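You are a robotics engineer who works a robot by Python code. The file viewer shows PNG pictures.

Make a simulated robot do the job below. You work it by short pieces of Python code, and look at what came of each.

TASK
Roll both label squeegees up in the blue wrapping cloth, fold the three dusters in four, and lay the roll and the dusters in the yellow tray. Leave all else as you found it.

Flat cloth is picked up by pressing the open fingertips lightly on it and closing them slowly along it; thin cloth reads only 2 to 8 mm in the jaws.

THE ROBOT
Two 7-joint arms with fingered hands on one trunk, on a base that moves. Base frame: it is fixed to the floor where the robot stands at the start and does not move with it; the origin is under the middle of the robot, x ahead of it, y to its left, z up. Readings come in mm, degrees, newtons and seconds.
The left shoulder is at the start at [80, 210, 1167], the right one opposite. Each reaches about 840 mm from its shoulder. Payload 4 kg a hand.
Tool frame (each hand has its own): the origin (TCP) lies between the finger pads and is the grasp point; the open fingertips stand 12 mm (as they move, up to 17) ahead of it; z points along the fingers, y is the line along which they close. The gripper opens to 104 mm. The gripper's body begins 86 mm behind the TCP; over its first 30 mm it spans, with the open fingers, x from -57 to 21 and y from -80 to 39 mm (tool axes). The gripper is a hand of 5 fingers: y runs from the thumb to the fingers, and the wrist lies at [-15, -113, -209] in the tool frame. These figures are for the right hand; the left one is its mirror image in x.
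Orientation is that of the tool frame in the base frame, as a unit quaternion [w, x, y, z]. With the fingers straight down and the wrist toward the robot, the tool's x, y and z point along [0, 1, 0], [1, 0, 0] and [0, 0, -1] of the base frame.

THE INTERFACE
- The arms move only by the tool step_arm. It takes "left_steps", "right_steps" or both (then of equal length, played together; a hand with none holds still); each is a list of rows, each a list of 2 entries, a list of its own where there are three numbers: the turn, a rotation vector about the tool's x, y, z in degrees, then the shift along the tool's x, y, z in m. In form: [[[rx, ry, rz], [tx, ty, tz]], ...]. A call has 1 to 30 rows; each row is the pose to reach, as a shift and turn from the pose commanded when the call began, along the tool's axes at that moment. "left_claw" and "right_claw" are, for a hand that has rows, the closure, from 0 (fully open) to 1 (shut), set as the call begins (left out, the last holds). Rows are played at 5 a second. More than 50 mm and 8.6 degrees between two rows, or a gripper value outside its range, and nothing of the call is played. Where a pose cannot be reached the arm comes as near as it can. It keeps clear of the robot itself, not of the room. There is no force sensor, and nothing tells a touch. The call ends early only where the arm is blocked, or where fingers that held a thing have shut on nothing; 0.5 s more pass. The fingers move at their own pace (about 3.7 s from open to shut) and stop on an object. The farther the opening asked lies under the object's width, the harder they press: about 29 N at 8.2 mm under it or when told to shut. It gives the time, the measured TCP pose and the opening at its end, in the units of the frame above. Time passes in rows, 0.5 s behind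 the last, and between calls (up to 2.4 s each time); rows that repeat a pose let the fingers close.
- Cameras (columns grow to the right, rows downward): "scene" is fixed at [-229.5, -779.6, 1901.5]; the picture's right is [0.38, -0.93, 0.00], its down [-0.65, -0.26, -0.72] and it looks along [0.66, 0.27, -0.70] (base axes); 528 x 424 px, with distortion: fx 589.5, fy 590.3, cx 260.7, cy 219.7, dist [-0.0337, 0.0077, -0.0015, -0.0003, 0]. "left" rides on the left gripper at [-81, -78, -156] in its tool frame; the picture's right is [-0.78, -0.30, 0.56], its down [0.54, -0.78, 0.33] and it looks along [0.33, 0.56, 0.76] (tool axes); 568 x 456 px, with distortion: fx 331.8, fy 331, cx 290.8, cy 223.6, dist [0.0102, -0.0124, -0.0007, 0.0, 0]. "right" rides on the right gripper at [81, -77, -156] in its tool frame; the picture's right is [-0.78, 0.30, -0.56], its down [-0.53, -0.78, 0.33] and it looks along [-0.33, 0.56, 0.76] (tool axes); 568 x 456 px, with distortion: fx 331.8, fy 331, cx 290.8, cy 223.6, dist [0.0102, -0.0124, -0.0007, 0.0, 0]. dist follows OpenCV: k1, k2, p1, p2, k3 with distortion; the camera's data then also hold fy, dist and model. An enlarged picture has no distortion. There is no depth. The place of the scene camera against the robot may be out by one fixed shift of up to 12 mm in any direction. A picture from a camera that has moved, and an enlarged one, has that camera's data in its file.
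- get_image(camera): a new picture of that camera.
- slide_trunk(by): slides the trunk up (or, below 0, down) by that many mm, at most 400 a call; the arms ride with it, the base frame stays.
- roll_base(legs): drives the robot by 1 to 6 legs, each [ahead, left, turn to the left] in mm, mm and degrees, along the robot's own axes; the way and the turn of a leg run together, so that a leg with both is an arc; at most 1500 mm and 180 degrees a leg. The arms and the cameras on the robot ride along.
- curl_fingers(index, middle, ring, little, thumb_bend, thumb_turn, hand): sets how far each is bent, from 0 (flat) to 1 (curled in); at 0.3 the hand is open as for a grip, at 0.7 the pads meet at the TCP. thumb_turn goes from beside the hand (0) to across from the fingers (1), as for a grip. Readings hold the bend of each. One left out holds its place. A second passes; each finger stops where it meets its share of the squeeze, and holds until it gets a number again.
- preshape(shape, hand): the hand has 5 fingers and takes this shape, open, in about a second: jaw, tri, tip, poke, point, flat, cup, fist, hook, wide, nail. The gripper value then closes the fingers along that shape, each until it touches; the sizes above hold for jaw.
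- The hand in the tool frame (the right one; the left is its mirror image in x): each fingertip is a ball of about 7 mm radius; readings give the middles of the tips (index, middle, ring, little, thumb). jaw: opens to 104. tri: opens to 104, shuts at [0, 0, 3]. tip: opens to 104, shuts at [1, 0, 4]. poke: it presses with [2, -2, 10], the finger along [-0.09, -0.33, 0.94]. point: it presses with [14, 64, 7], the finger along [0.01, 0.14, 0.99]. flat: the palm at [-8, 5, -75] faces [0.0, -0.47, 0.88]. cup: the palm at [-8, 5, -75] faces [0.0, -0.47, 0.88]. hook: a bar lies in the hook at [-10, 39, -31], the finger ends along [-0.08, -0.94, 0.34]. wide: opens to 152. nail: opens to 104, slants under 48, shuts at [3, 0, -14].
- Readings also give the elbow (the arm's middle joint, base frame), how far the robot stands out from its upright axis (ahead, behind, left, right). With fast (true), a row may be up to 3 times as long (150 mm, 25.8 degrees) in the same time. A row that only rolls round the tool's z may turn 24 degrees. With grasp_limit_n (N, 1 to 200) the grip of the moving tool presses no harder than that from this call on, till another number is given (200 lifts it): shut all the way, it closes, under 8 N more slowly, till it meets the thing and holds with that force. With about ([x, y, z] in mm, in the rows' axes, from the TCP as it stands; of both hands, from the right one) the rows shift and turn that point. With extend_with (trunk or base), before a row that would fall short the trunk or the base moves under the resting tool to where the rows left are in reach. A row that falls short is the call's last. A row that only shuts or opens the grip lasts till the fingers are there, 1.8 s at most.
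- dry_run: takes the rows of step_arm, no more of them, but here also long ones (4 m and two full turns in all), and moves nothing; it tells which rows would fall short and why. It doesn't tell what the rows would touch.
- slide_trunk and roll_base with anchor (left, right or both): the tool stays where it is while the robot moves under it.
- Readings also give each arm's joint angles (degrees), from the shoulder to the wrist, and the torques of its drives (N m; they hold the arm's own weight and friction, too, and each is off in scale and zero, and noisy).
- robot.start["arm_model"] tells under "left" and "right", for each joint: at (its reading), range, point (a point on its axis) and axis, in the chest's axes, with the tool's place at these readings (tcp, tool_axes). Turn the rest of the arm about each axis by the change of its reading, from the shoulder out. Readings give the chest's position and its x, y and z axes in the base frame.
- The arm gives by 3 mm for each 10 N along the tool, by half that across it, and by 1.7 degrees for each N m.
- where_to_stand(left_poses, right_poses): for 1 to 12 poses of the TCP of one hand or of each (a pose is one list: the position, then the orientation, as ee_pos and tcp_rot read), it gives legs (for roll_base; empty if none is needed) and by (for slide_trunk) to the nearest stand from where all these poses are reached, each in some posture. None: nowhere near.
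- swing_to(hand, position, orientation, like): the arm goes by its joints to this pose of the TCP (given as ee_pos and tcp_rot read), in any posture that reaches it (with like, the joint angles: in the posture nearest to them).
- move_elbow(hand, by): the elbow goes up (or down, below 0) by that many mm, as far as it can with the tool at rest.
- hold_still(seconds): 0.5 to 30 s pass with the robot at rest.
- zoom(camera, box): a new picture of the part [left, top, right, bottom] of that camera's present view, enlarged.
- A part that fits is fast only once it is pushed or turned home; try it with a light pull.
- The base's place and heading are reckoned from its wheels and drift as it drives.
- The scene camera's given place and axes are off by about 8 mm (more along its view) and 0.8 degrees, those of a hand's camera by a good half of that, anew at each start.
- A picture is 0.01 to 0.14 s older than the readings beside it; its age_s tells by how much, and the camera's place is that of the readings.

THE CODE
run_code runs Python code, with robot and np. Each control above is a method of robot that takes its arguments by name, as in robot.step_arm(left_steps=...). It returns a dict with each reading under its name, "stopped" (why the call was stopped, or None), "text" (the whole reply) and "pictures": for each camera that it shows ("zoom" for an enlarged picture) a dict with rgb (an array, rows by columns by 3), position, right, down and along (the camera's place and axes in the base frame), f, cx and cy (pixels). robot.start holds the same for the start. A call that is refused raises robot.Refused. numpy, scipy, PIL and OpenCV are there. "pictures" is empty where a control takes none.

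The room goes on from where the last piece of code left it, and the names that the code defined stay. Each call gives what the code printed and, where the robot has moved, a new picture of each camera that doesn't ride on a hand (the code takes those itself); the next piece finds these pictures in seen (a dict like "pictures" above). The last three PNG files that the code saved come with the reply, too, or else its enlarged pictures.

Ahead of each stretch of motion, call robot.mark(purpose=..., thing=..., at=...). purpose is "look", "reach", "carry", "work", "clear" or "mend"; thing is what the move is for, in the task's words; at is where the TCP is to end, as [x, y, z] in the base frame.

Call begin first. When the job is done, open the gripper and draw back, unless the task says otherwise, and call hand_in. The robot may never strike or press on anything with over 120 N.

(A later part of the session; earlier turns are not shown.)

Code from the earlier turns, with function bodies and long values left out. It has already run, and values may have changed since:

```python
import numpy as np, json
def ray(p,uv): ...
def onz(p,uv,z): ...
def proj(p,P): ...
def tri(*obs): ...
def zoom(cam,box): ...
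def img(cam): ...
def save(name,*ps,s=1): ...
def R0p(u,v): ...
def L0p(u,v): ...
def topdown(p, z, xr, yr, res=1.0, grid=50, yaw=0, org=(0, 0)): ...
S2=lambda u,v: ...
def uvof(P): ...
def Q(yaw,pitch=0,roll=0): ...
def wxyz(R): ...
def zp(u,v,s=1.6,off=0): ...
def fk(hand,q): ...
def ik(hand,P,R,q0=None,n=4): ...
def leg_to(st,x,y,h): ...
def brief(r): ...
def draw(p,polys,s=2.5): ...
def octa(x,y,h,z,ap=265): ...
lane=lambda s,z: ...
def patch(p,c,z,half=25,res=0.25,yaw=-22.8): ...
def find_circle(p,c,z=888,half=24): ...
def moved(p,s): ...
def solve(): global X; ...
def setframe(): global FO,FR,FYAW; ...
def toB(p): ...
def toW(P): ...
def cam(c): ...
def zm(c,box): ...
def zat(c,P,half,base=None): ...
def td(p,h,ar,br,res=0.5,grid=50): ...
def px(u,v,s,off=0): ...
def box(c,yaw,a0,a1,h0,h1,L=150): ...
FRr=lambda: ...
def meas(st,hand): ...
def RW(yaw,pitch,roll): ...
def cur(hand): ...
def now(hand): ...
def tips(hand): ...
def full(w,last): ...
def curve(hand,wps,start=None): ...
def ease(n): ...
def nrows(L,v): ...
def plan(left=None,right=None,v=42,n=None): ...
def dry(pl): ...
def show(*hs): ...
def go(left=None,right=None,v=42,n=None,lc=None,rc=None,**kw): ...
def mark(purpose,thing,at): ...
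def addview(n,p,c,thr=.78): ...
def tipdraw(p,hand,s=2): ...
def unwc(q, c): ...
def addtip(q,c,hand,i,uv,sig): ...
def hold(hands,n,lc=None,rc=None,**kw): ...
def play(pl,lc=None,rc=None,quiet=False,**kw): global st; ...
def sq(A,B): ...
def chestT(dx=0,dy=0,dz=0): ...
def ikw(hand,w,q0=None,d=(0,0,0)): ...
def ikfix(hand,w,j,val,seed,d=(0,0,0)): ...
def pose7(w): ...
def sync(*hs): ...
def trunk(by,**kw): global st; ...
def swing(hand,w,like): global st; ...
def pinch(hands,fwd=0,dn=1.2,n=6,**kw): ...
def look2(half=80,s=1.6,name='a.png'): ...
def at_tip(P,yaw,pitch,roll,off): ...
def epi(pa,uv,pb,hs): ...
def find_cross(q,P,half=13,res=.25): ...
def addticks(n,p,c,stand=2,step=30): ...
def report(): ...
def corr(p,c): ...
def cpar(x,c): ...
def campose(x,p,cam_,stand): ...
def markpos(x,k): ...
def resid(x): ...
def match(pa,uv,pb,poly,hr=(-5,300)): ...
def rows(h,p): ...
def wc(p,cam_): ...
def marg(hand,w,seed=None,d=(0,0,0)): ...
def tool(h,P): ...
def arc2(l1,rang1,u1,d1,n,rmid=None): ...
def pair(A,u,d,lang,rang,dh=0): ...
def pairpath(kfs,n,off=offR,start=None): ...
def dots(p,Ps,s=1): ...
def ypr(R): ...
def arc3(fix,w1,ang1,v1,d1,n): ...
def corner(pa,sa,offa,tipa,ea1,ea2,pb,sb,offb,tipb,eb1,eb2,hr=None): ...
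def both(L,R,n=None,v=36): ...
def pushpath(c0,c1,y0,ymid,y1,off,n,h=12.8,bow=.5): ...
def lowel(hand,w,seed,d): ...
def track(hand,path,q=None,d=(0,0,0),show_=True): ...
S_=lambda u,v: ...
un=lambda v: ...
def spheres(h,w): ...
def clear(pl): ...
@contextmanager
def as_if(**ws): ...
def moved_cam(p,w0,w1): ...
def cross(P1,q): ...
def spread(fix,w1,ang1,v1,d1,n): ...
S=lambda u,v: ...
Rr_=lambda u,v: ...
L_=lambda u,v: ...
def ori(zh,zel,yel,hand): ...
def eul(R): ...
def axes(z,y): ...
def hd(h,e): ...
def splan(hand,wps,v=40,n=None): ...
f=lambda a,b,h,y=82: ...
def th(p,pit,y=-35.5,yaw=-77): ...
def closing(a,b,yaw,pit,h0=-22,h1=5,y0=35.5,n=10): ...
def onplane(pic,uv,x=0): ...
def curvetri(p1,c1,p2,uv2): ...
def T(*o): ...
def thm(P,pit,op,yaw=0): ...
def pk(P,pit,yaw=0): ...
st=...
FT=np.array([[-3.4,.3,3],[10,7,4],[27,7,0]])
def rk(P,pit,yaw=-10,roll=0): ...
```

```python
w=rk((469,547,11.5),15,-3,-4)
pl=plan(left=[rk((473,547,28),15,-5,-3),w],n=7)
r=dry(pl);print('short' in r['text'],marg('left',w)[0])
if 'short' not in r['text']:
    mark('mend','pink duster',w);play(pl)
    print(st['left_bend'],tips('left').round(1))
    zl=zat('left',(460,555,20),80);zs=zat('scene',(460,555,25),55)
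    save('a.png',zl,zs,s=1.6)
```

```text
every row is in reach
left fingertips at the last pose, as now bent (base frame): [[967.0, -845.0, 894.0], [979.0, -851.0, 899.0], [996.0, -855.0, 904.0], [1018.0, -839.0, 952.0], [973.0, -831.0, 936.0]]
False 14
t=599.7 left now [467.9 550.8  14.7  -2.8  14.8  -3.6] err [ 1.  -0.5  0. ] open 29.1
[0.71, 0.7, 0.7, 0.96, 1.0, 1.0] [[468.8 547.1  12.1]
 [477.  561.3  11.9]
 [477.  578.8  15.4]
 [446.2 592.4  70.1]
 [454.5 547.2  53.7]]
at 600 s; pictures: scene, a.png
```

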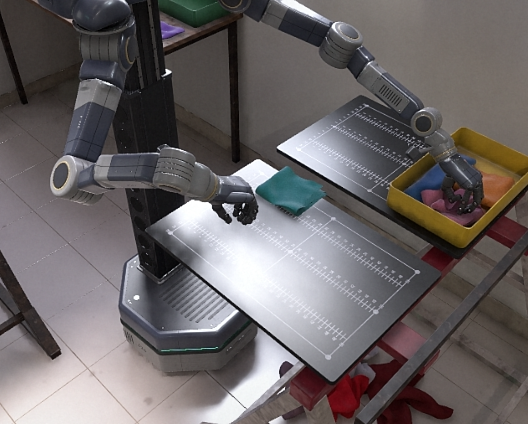

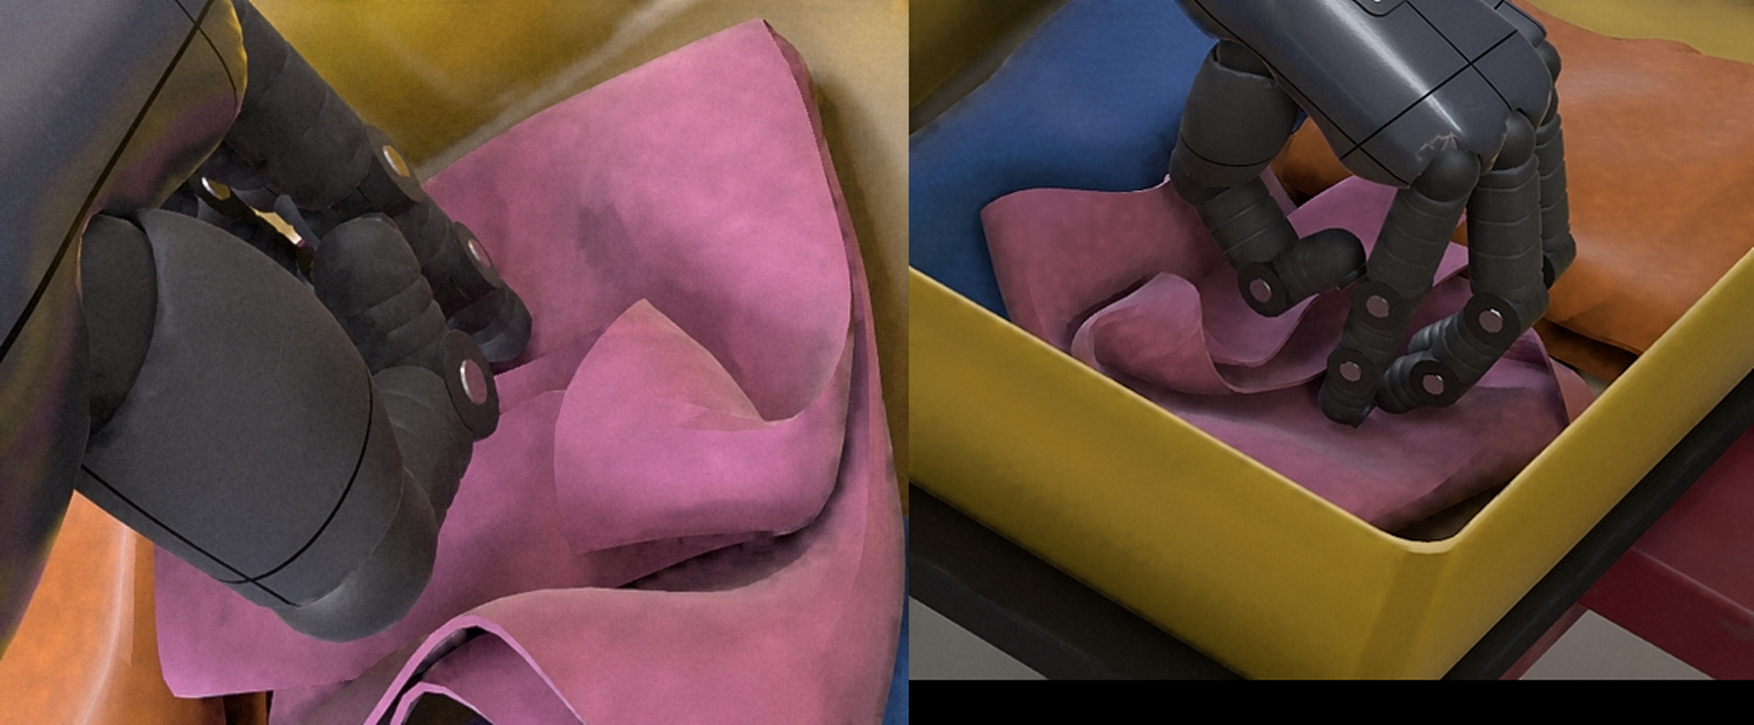

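```python
wps=[rk((456,548,11.5),9,-3,-4),rk((441,549,13),3,-2,-4)]
pl=plan(left=wps,n=7)
r=dry(pl);print('short' in r['text'],[marg('left',w)[0] for w in wps])
if 'short' not in r['text']:
    mark('mend','pink duster',rk((394,556,52),0,0,-4));play(pl)
    print(tips('left').round(1))
    zl=zat('left',(440,555,20),90);zs=zat('scene',(445,555,25),65)
    save('a.png',zl,zs,s=1.6)
```

```text
every row is in reach
left fingertips at the last pose, as now bent (base frame): [[979.0, -819.0, 896.0], [989.0, -831.0, 894.0], [1005.0, -839.0, 897.0], [1025.0, -825.0, 957.0], [981.0, -814.0, 940.0]]
False [14, 14]
t=601.5 left now [439.9 552.6  16.7  -1.8   2.7  -3.6] err [ 0.5 -0.6  0.4] open 29.1
[[440.3 549.   13.9]
 [448.3 563.2  12.2]
 [449.4 580.2  15. ]
 [430.1 593.6  75.8]
 [435.  548.6  57.6]]
at 602 s; pictures: scene, a.png
```

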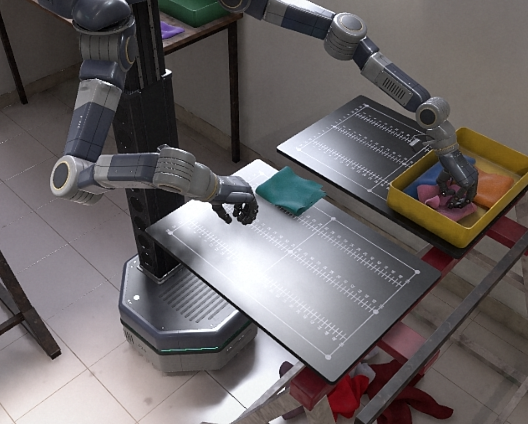

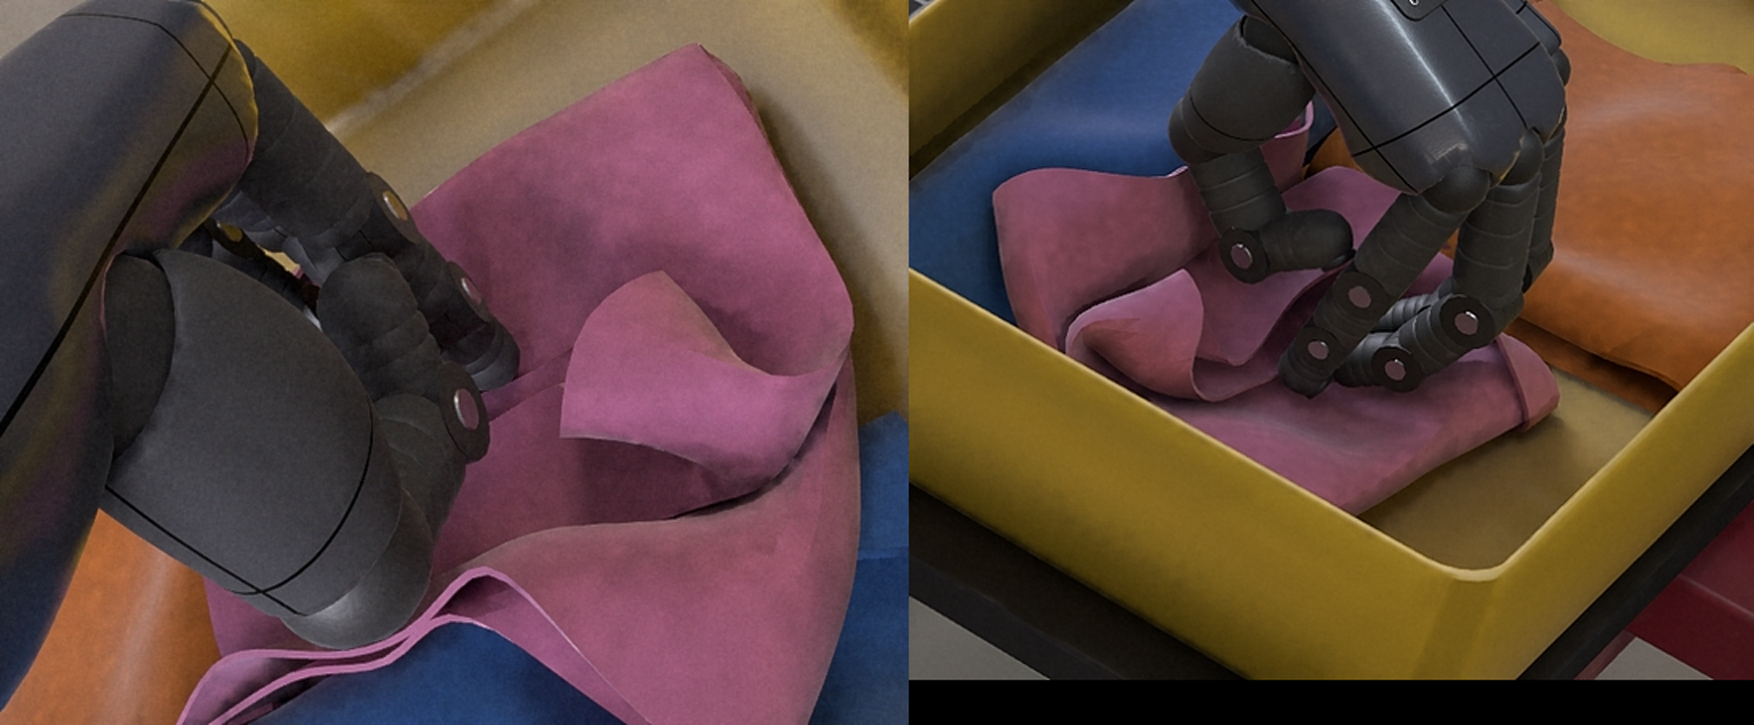

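```python
zl=zat('left',(460,535,15),90);zs=zat('scene',(460,545,20),75)
save('a.png',zl,zs,s=1.6)
for dz in (0,-80,-120,-160):
    print(dz,[marg('left',w,d=(0,0,dz))[0] for w in ([470,535,12,-10,0,0],[460,535,12,-10,0,0],[470,535,12,0,0,0],[510,535,120,0,15,0],[420,535,30,0,20,0],[470,720,60,0,15,0],[110,340,8,-85,41,0],[110,385,58,-85,33,0])],marg('right',cur('right'),d=(0,0,dz))[::2])
```

```text
0 [-23, -15, -17, 11, 49, -22, 38, 38] (26, array([ -88., -180.,  237.]))
-80 [-7, 3, 0, 19, 46, -7, 39, 39] (23, array([ -67., -199.,  208.]))
-120 [-3, 10, 7, 19, 41, -3, 39, 40] (25, array([ -62., -212.,  211.]))
-160 [0, 13, 10, 18, 39, 0, 39, 38] (25, array([ -59., -218.,  211.]))
at 602 s; pictures: a.png
```

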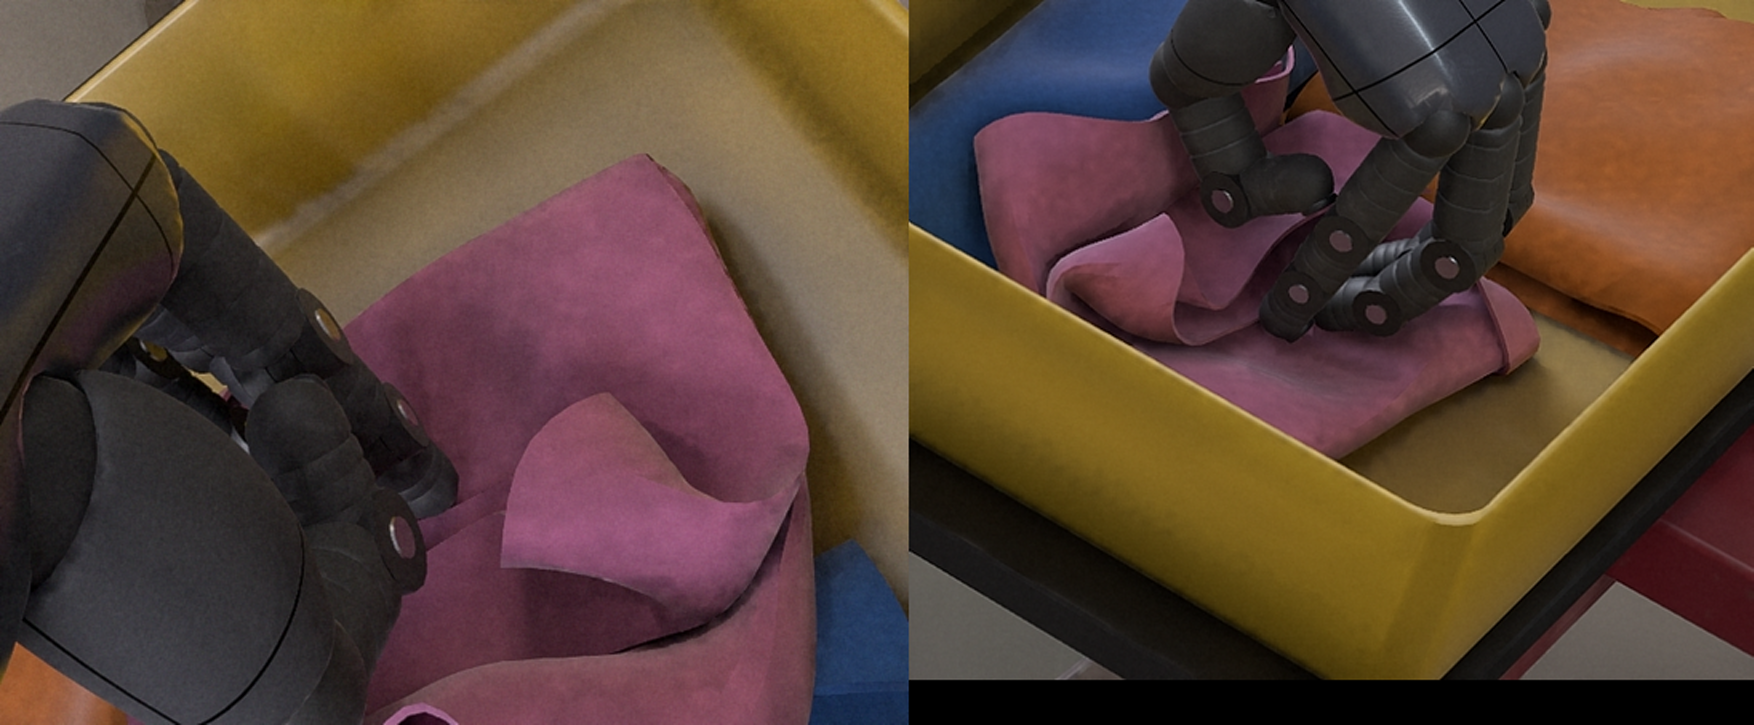

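```python
for uv in [(648,155),(500,220),(400,283),(345,325)]: print([onz(zl,px(*uv,1.6),h).round().tolist() for h in (8,14,20)])
for uv in [(1345,458),(1420,415),(1500,375),(1537,340)]: print([onz(zs,px(*uv,1.6,909),h).round().tolist() for h in (3,8,14)])
print('side',[onz(zl,px(*uv,1.6),15).round().tolist() for uv in [(720,260),(805,420)]])
print('tube',T((zl,px(502,565,1.6)),(zs,px(1168,216,1.6,909))))
for d in ((0,0,0),(30,0,0),(50,0,0),(0,0,-120),(0,0,-160)):
    print(d,[marg('left',w,d=d)[0] for w in ([462,535,12,-10,0,0],[462,535,12,-10,0,4],[462,535,12,-5,2,4],[462,535,12,0,2,4])])
```

```text
[[484.0, 482.0, 8.0], [479.0, 482.0, 14.0], [474.0, 482.0, 20.0]]
[[491.0, 515.0, 8.0], [486.0, 514.0, 14.0], [481.0, 513.0, 20.0]]
[[492.0, 542.0, 8.0], [487.0, 540.0, 14.0], [482.0, 538.0, 20.0]]
[[491.0, 558.0, 8.0], [486.0, 556.0, 14.0], [481.0, 553.0, 20.0]]
[[478.0, 526.0, 3.0], [480.0, 521.0, 8.0], [482.0, 514.0, 14.0]]
[[484.0, 555.0, 3.0], [486.0, 550.0, 8.0], [488.0, 543.0, 14.0]]
[[491.0, 585.0, 3.0], [493.0, 579.0, 8.0], [495.0, 572.0, 14.0]]
[[491.0, 604.0, 3.0], [493.0, 599.0, 8.0], [495.0, 592.0, 14.0]]
side [[449.0, 482.0, 15.0], [415.0, 485.0, 15.0]]
tube (array([408., 533.,  41.]), [1.0, 1.0], array([-22., -30., -24.]))
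(0, 0, 0) [-16, -12, -5, -4]
(30, 0, 0) [13, 17, 23, 24]
(50, 0, 0) [27, 30, 34, 35]
(0, 0, -120) [8, 13, 21, 22]
(0, 0, -160) [11, 15, 23, 24]
at 602 s; pictures: none, as the robot has not moved
```

```python
s=cam('scene')
z=zm('scene',[100,220,400,424])
save('a.png',z,s=2)
hz=toW(np.array([972.2,-18.8,0.]))
print('base centre',hz.round(), 'a heading',np.degrees(np.arctan2(FR[1,0],FR[0,0])))
print(toW(np.array(st['chest position'])).round())
```

```text
base centre [-301.  247. -883.] a heading -111.63184239568366
[-294.  246.  401.]
at 602 s; pictures: a.png
```

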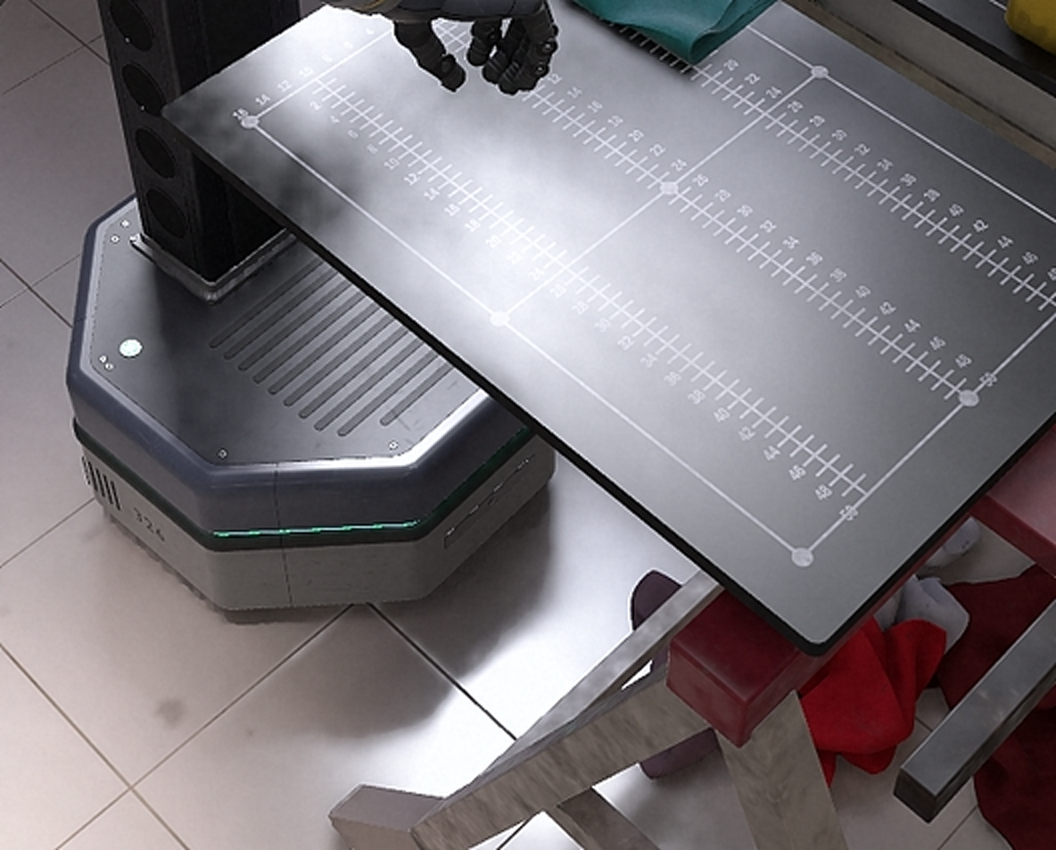

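```python
for nm,uv,h in [('base fr',(555,478),-870),('base fr2',(420,598),-870),('base r',(235,612),-870),('purple',(632,600),-875),('foot',(360,787),-850),('foot2',(445,797),-850)]:
    print(nm,onz(z,px(*uv,2),h).round())
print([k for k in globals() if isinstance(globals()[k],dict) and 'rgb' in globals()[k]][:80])
zr=cam('right');zl_=cam('left')
save('a.png',zr,s=1.6)
```

```text
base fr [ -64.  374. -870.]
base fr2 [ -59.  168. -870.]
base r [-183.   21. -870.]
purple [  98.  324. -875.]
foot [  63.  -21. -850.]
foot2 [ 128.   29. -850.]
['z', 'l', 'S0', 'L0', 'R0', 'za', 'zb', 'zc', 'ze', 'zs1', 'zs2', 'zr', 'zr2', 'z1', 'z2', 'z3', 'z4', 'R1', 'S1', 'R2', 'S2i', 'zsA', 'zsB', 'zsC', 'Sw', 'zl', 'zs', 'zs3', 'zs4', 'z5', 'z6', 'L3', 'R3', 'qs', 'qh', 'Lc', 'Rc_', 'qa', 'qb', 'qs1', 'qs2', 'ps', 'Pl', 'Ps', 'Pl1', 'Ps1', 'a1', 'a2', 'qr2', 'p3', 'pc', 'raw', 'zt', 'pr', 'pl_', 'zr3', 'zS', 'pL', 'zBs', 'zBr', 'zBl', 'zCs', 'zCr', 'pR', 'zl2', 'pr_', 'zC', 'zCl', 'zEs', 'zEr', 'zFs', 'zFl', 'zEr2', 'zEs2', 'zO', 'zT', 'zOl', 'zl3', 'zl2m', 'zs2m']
at 602 s; pictures: a.png
```

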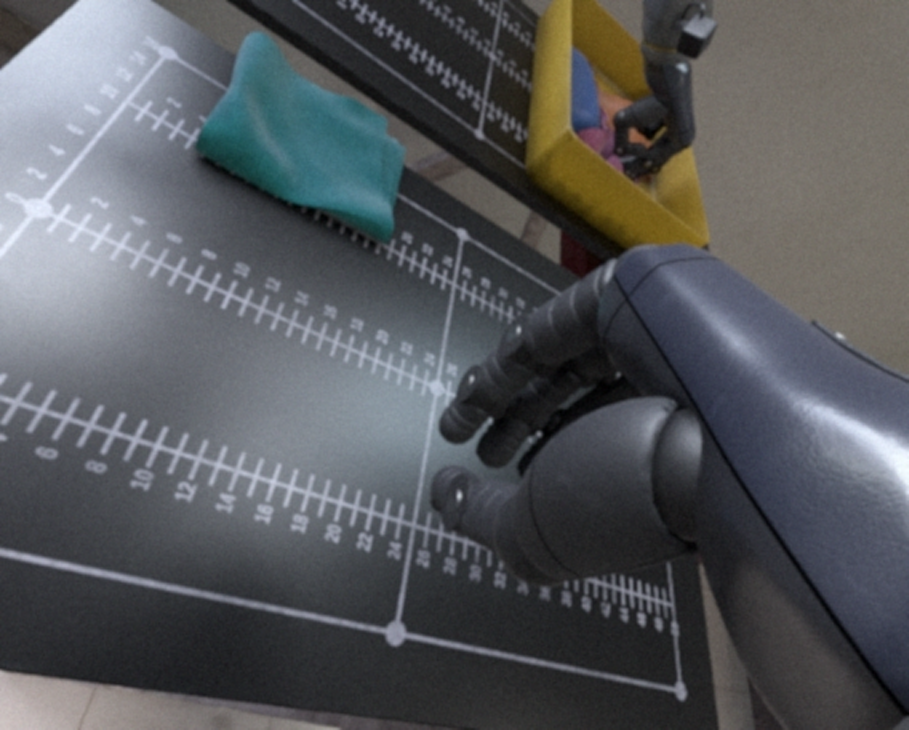

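```python
print([marg('left',w,d=(65,4,0))[0] for w in ([474,538,12,-5,0,0],[510,535,120,0,15,0],[420,535,30,0,20,0],[480,700,60,0,10,0],[110,340,8,-85,41,0],[110,385,58,-85,33,0])])
w=[432,546,100,-3,2,0]
pl=plan(left=[[446,552,40,-2,3,-3],w],v=36)
r=dry(pl);print('short' in r['text'])
if 'short' not in r['text']:
    mark('mend','pink duster',[474,538,12]);play(pl)
    st=robot.preshape(shape='jaw',hand='left');print(st['stopped'],st['left_opening'])
    play(plan(left=[[412,535,92,-5,1,0]],n=4),lc=.72)
    st=robot.roll_base(legs=[[65,0,0]]);print(st['stopped'],st['robot x, y, heading'] if 'robot x, y, heading' in st else '',st['left_opening'])
    sync();print(now('left'),now('right'),tips('left').round())
    zl=zat('left',(450,540,15),110);zs=zat('scene',(450,545,40),100)
    save('a.png',zl,zs,s=1.6)
```

```text
[31, 43, 42, 24, 21, 21]
every row is in reach
left fingertips at the last pose, as now bent (base frame): [[975.0, -809.0, 979.0], [985.0, -822.0, 979.0], [1000.0, -830.0, 983.0], [1016.0, -816.0, 1044.0], [974.0, -804.0, 1023.0]]
False
t=603.4 left now [432.7 544.5  99.3  -2.6   2.1  -0. ] err [ 0.7 -1.5 -0.7] open 29.1
None 97.9
t=605.8 left now [412.6 534.2  91.5  -5.1   0.9   0.3] err [ 0.6 -0.8 -0.5] open 39.7
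None [948.0, -89.5, -108.2] 28.5
[481.3 536.8  91.2  -5.1   0.8   0.2] [253.   43.2 149.7  80.3   4.6   0.4] [[502. 529.  88.]
 [504. 545.  88.]
 [507. 563.  92.]
 [509. 576. 104.]
 [459. 539.  89.]]
at 608 s; pictures: scene, a.png
```

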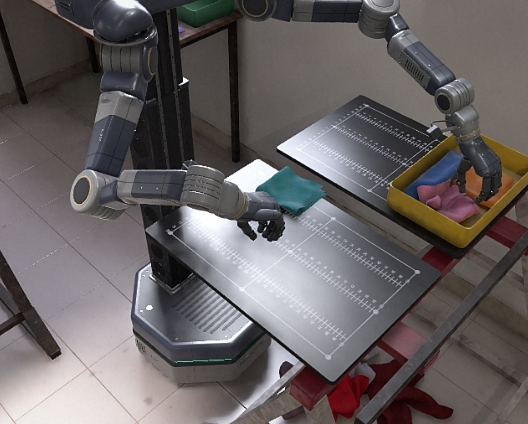

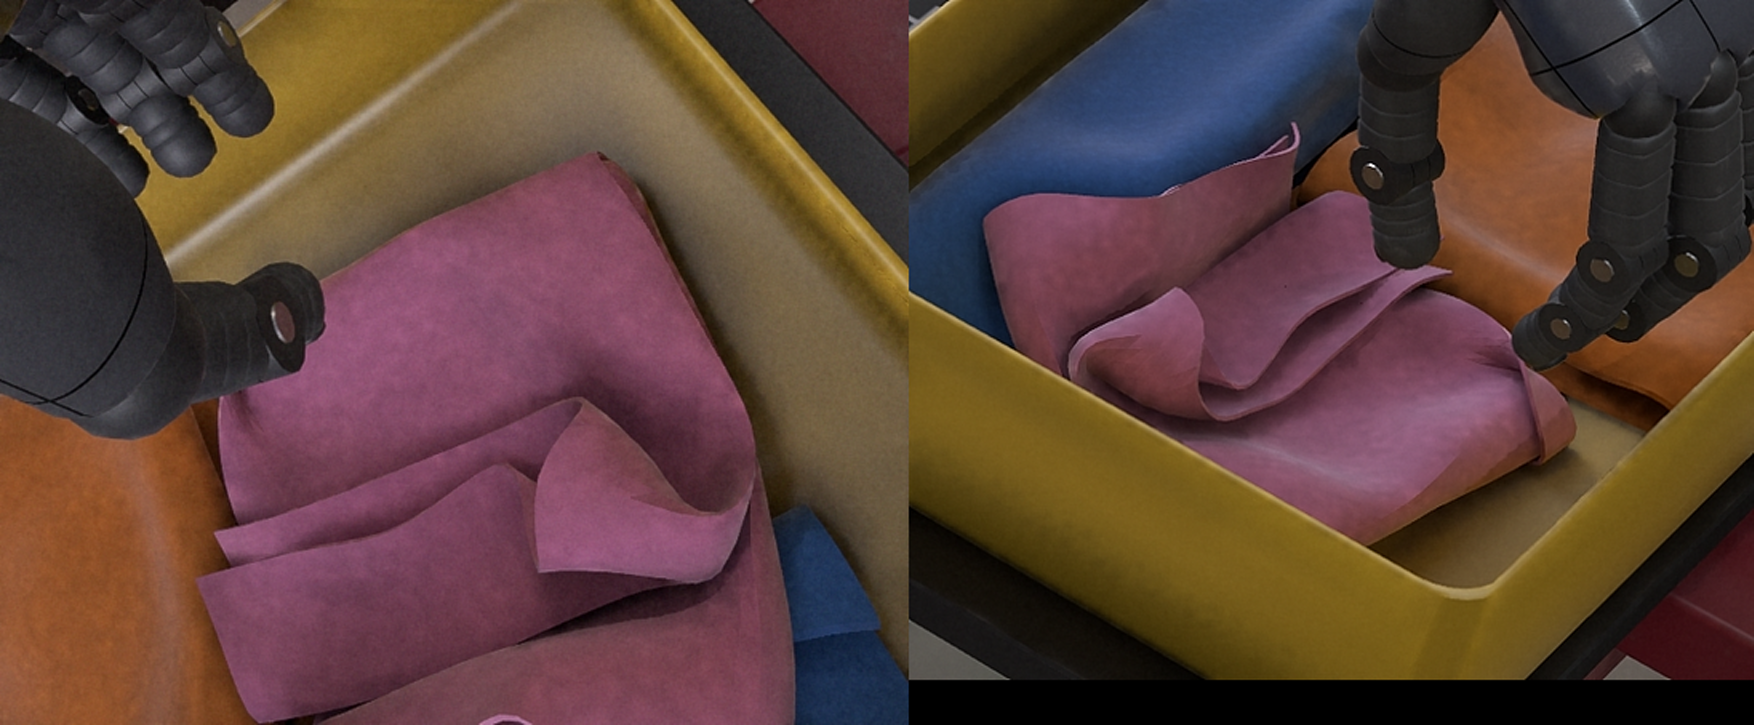

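```python
print('c2',T((zl,px(198,580,1.6)),(zs,px(1437,262,1.6,909))))
print('c1',T((zl,px(215,532,1.6)),(zs,px(1451,271,1.6,909))))
print('tube',T((zl,px(538,572,1.6)),(zs,px(1178,289,1.6,909))))
print('thumb pin',T((zl,px(283,322,1.6)),(zs,px(1374,177,1.6,909))))
for uv in [(600,153),(470,203),(330,275)]: print([onz(zl,px(*uv,1.6),h).round().tolist() for h in (8,14,20)])
print('wall foot',[onz(zl,px(*uv,1.6),4).round().tolist() for uv in [(180,255),(330,135),(480,35)]])
zs2=zat('scene',(510,545,110),70);zr2=zat('right',(510,545,110),70)
save('a.png',zs2,zr2,s=1.6)
save('b.png',cam('left'),zat('scene',(530,520,60),120),s=1.6)
```

```text
c2 (array([441., 630.,  12.]), [1.4, 1.4], array([ 89., -50.,  79.]))
c1 (array([448., 617.,  21.]), [0.7, 0.7], array([ 77., -41.,  70.]))
tube (array([407., 536.,  39.]), [1.3, 1.3], array([ -8., -75.,  51.]))
thumb pin (array([450., 533., 107.]), [0.8, 0.8], array([ -6., -30., -16.]))
[[481.0, 480.0, 8.0], [479.0, 480.0, 14.0], [477.0, 479.0, 20.0]]
[[489.0, 515.0, 8.0], [487.0, 514.0, 14.0], [484.0, 513.0, 20.0]]
[[495.0, 561.0, 8.0], [492.0, 558.0, 14.0], [490.0, 556.0, 20.0]]
wall foot [[531.0, 607.0, 4.0], [534.0, 542.0, 4.0], [532.0, 488.0, 4.0]]
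at 608 s; pictures: a.png, b.png
```

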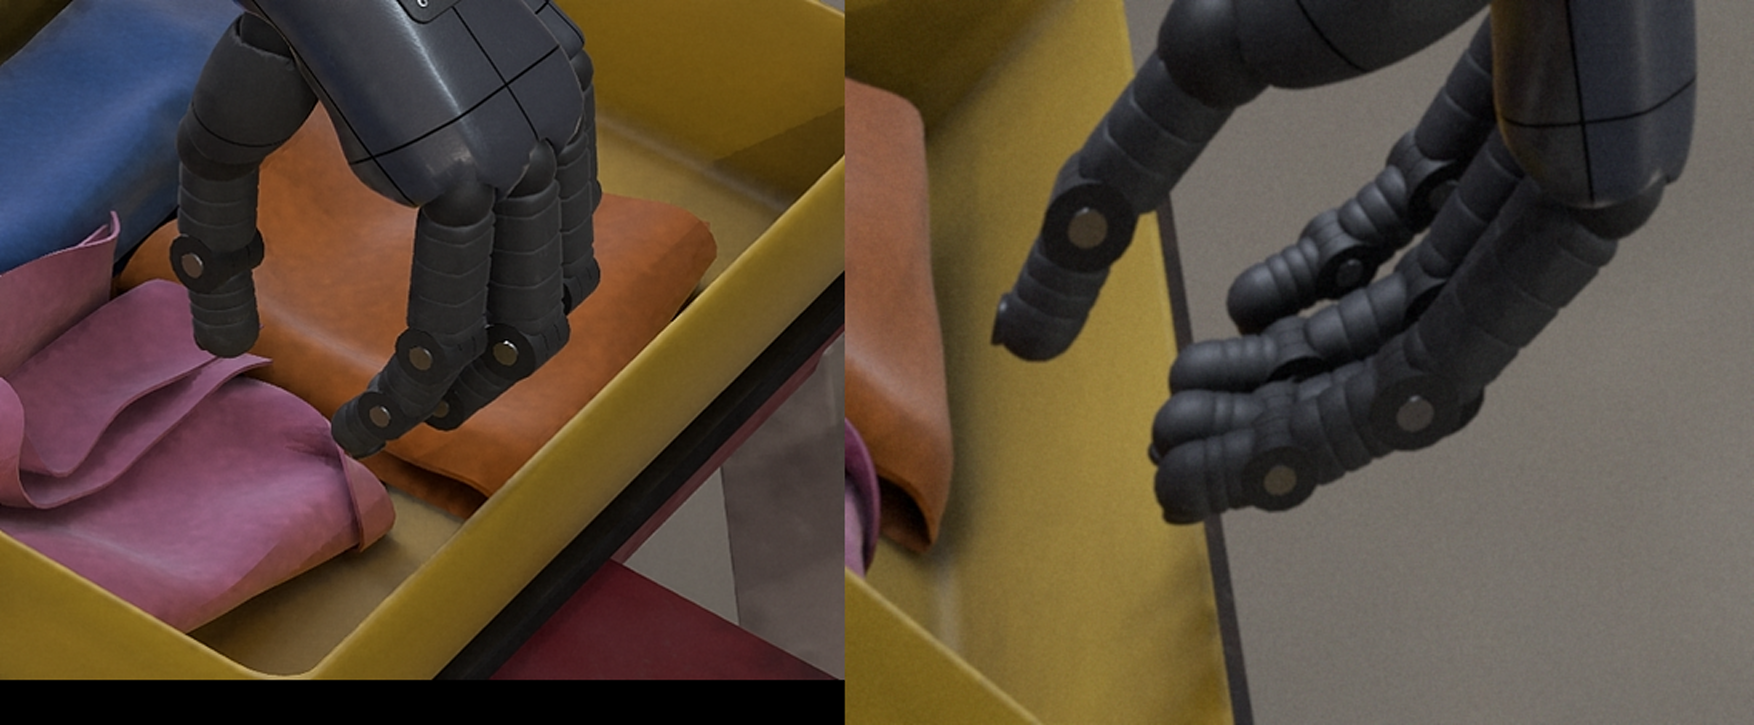

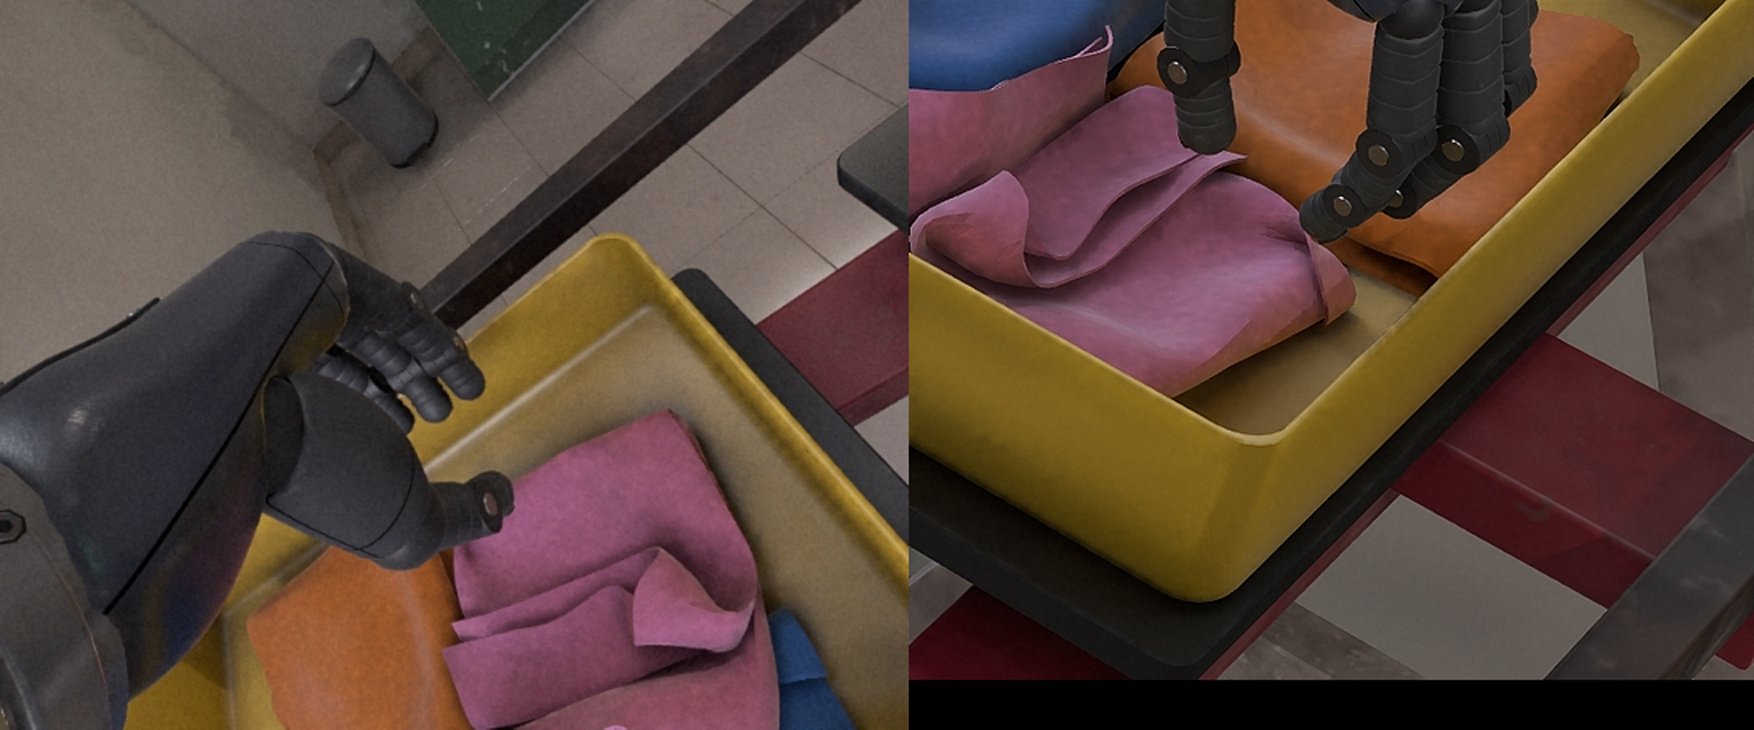

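```python
print('idx PIP',T((zs2,px(421,355,1.6)),(zr2,px(1413,412,1.6,844.8))))
print('idx DIP',T((zs2,px(380,416,1.6)),(zr2,px(1281,480,1.6,844.8))))
def onplane(pic,uv,x=0):
    o,d=ray(pic,uv);o_=tool('left',o);d_=tool('left',o+d)-o_;t=(x-o_[0])/d_[0];return (o_+t*d_).round(1)
print('mid PIP',onplane(zs2,px(506,352,1.6),3),'idx',onplane(zs2,px(421,355,1.6),-14))
zs3=zat('scene',(530,520,60),120);l=cam('left')
print('rim scene',[onz(zs3,px(*uv,1.6,909),68).round().tolist() for uv in [(1290,425),(1420,297),(1600,135)]])
print('rim left',[onz(l,px(*uv,1.6),68).round().tolist() for uv in [(585,242),(520,292),(470,335)]])
```

```text
idx PIP (array([518., 521., 125.]), [1.0, 1.0], array([-12.,  38., -33.]))
idx DIP (array([513., 523., 100.]), [0.7, 0.7], array([-11.,  33.,  -8.]))
mid PIP [  3.   51.7 -35.6] idx [-14.   38.6 -35.6]
rim scene [[537.0, 468.0, 68.0], [536.0, 542.0, 68.0], [539.0, 646.0, 68.0]]
rim left [[538.0, 464.0, 68.0], [539.0, 498.0, 68.0], [538.0, 528.0, 68.0]]
at 608 s; pictures: 1700_zoom.png
```

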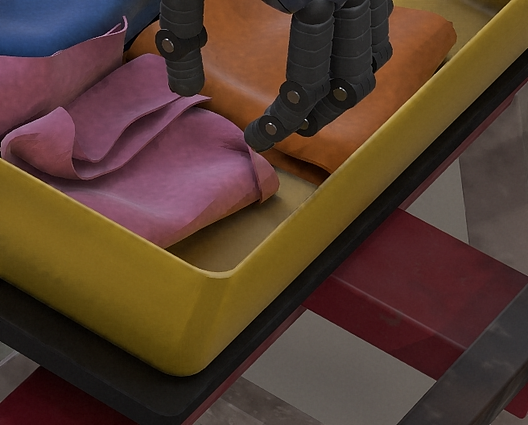

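```python
wps=[[475,538,55,-5,2,0],[474.5,538,26,-5,1,0],[470,538.5,12.5,-5,0,0]]
pl=plan(left=wps,n=9)
r=dry(pl);print('short' in r['text'])
if 'short' not in r['text']:
    mark('mend','pink duster',wps[-1]);play(pl,lc=.80)
    print(tips('left').round(1))
    zl=zat('left',(470,535,12),60);zs=zat('scene',(470,545,20),60)
    save('a.png',zl,zs,s=1.6)
```

```text
every row is in reach
left fingertips at the last pose, as now bent (base frame): [[944.0, -860.0, 891.0], [960.0, -866.0, 891.0], [974.0, -876.0, 895.0], [986.0, -884.0, 907.0], [969.0, -823.0, 892.0]]
False
t=609.6 left now [470.4 538.3  15.1  -5.2   0.3   0.3] err [ 0.4 -0.2  2.6] open 21.4
[[486.5 530.4  11.3]
 [489.7 547.1  11. ]
 [491.3 564.2  15.2]
 [493.9 579.2  28.1]
 [453.3 539.8  12.2]]
at 610 s; pictures: scene, a.png
```

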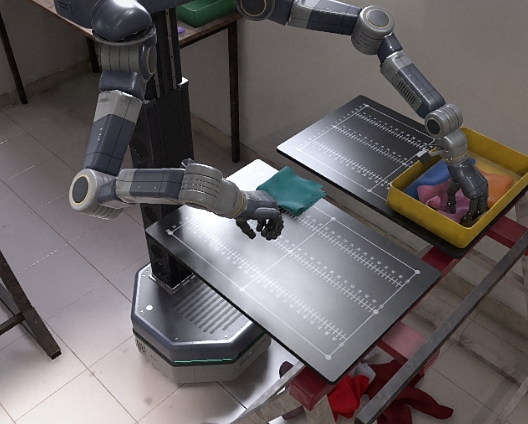

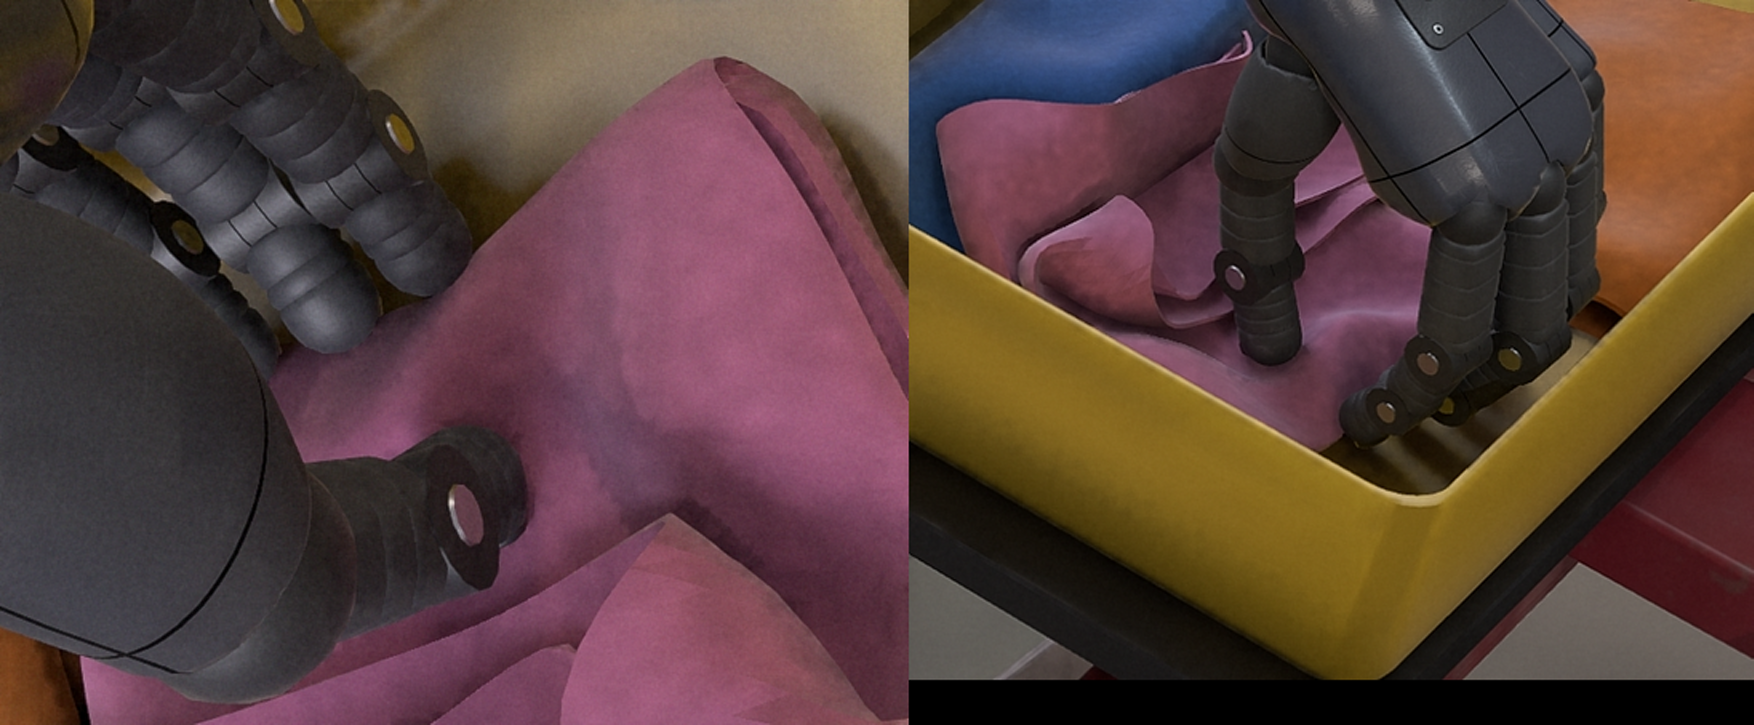

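```python
w=cur('left').copy();w[2]=13.3
play({'left':np.array([w]*5)},lc=1,grasp_limit_n=10)
print(tips('left').round(1))
zl=zat('left',(470,535,12),60);zs=zat('scene',(470,545,20),60)
save('a.png',zl,zs,s=1.6)
```

```text
t=612.0 left now [471.  537.9  16.5  -5.2   0.4   0.3] err [ 1.  -0.6  3.2] open 0.0
[[475.4 531.6  12.7]
 [476.2 549.8  12.4]
 [473.2 565.2  16.7]
 [476.4 579.4  29.1]
 [460.5 540.3  13.5]]
at 612 s; pictures: scene, a.png
```

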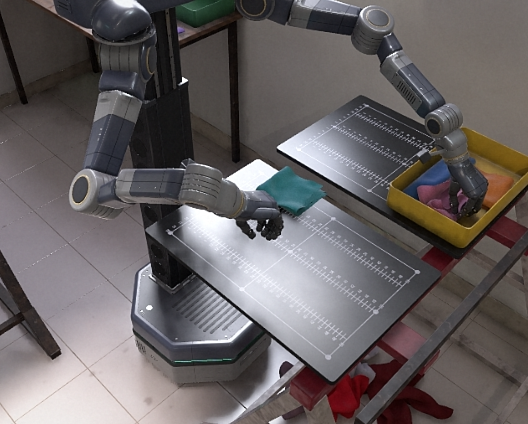

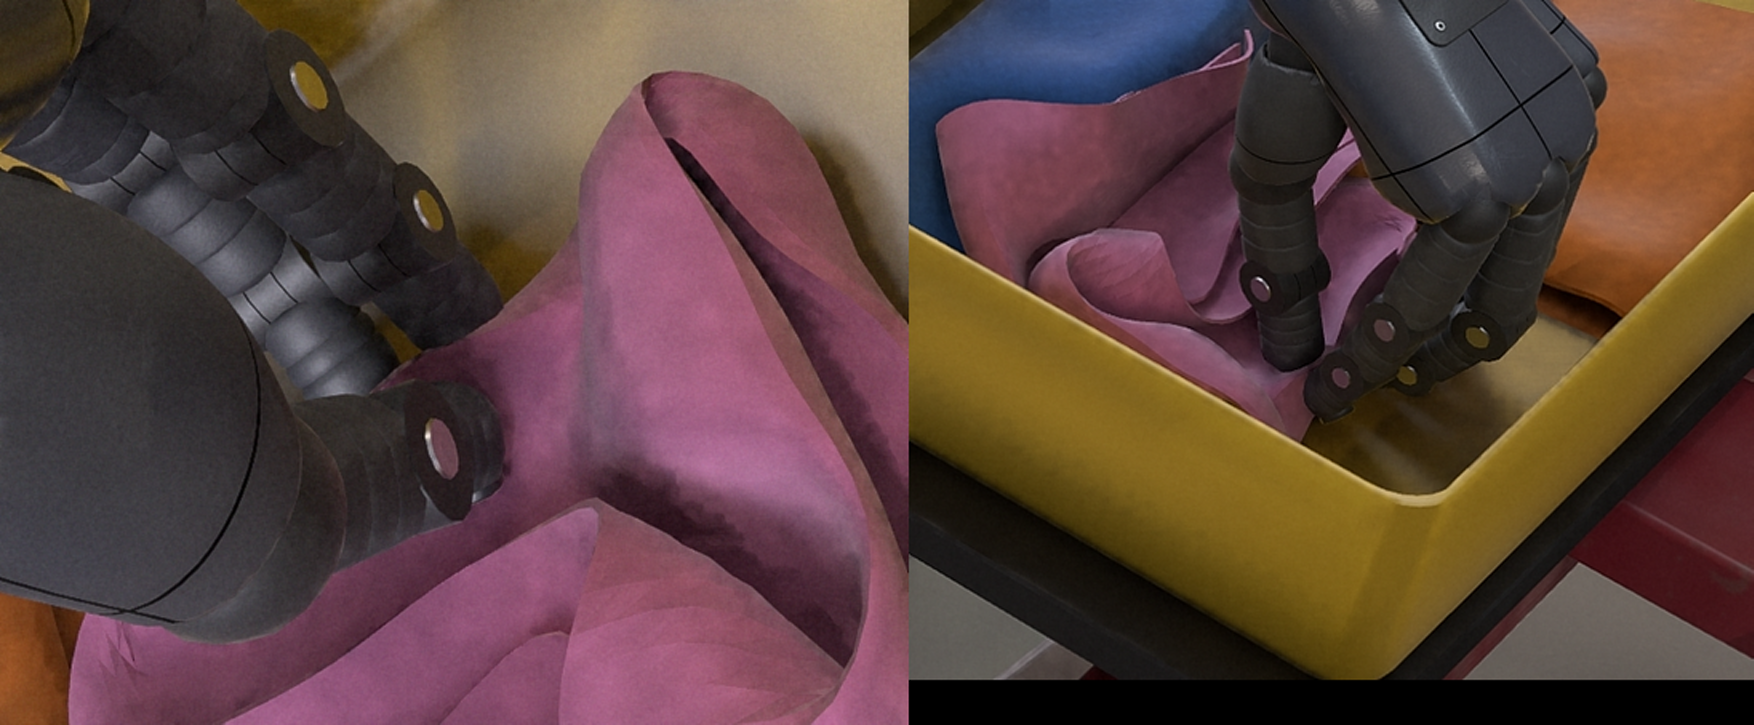

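```python
save('a.png',zat('left',(468,540,12),25),zat('scene',(468,540,15),25),s=1.6)
print(st['left_opening'],st['left_bend'])
```

```text
0.0 [0.7, 0.7, 0.72, 0.72, 0.68, 1.0]
at 612 s; pictures: a.png
```

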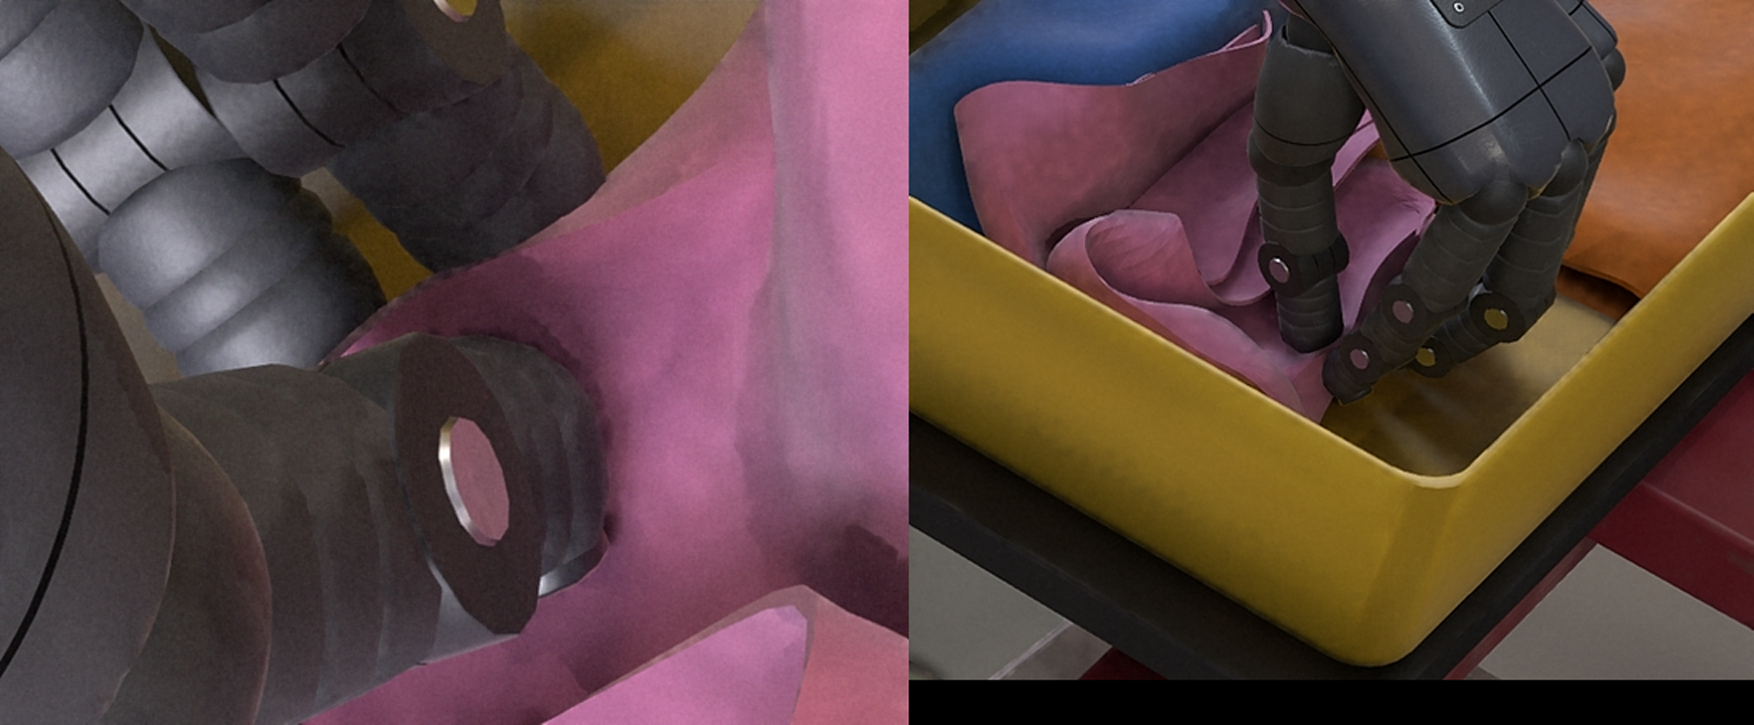

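```python
w=[464,538.5,48,-5,2,0]
mark('mend','pink duster',w)
play(plan(left=[w],n=6))
zl=zat('left',(460,535,35),80);zs=zat('scene',(460,545,30),75)
save('a.png',zl,zs,s=1.6);print(st['left_bend'])
```

```text
t=613.9 left now [463.4 538.5  48.2  -5.2   2.   -0.1] err [-0.6  0.   0.2] open 0.0
[0.7, 0.7, 0.72, 0.72, 0.68, 1.0]
at 614 s; pictures: scene, a.png
```

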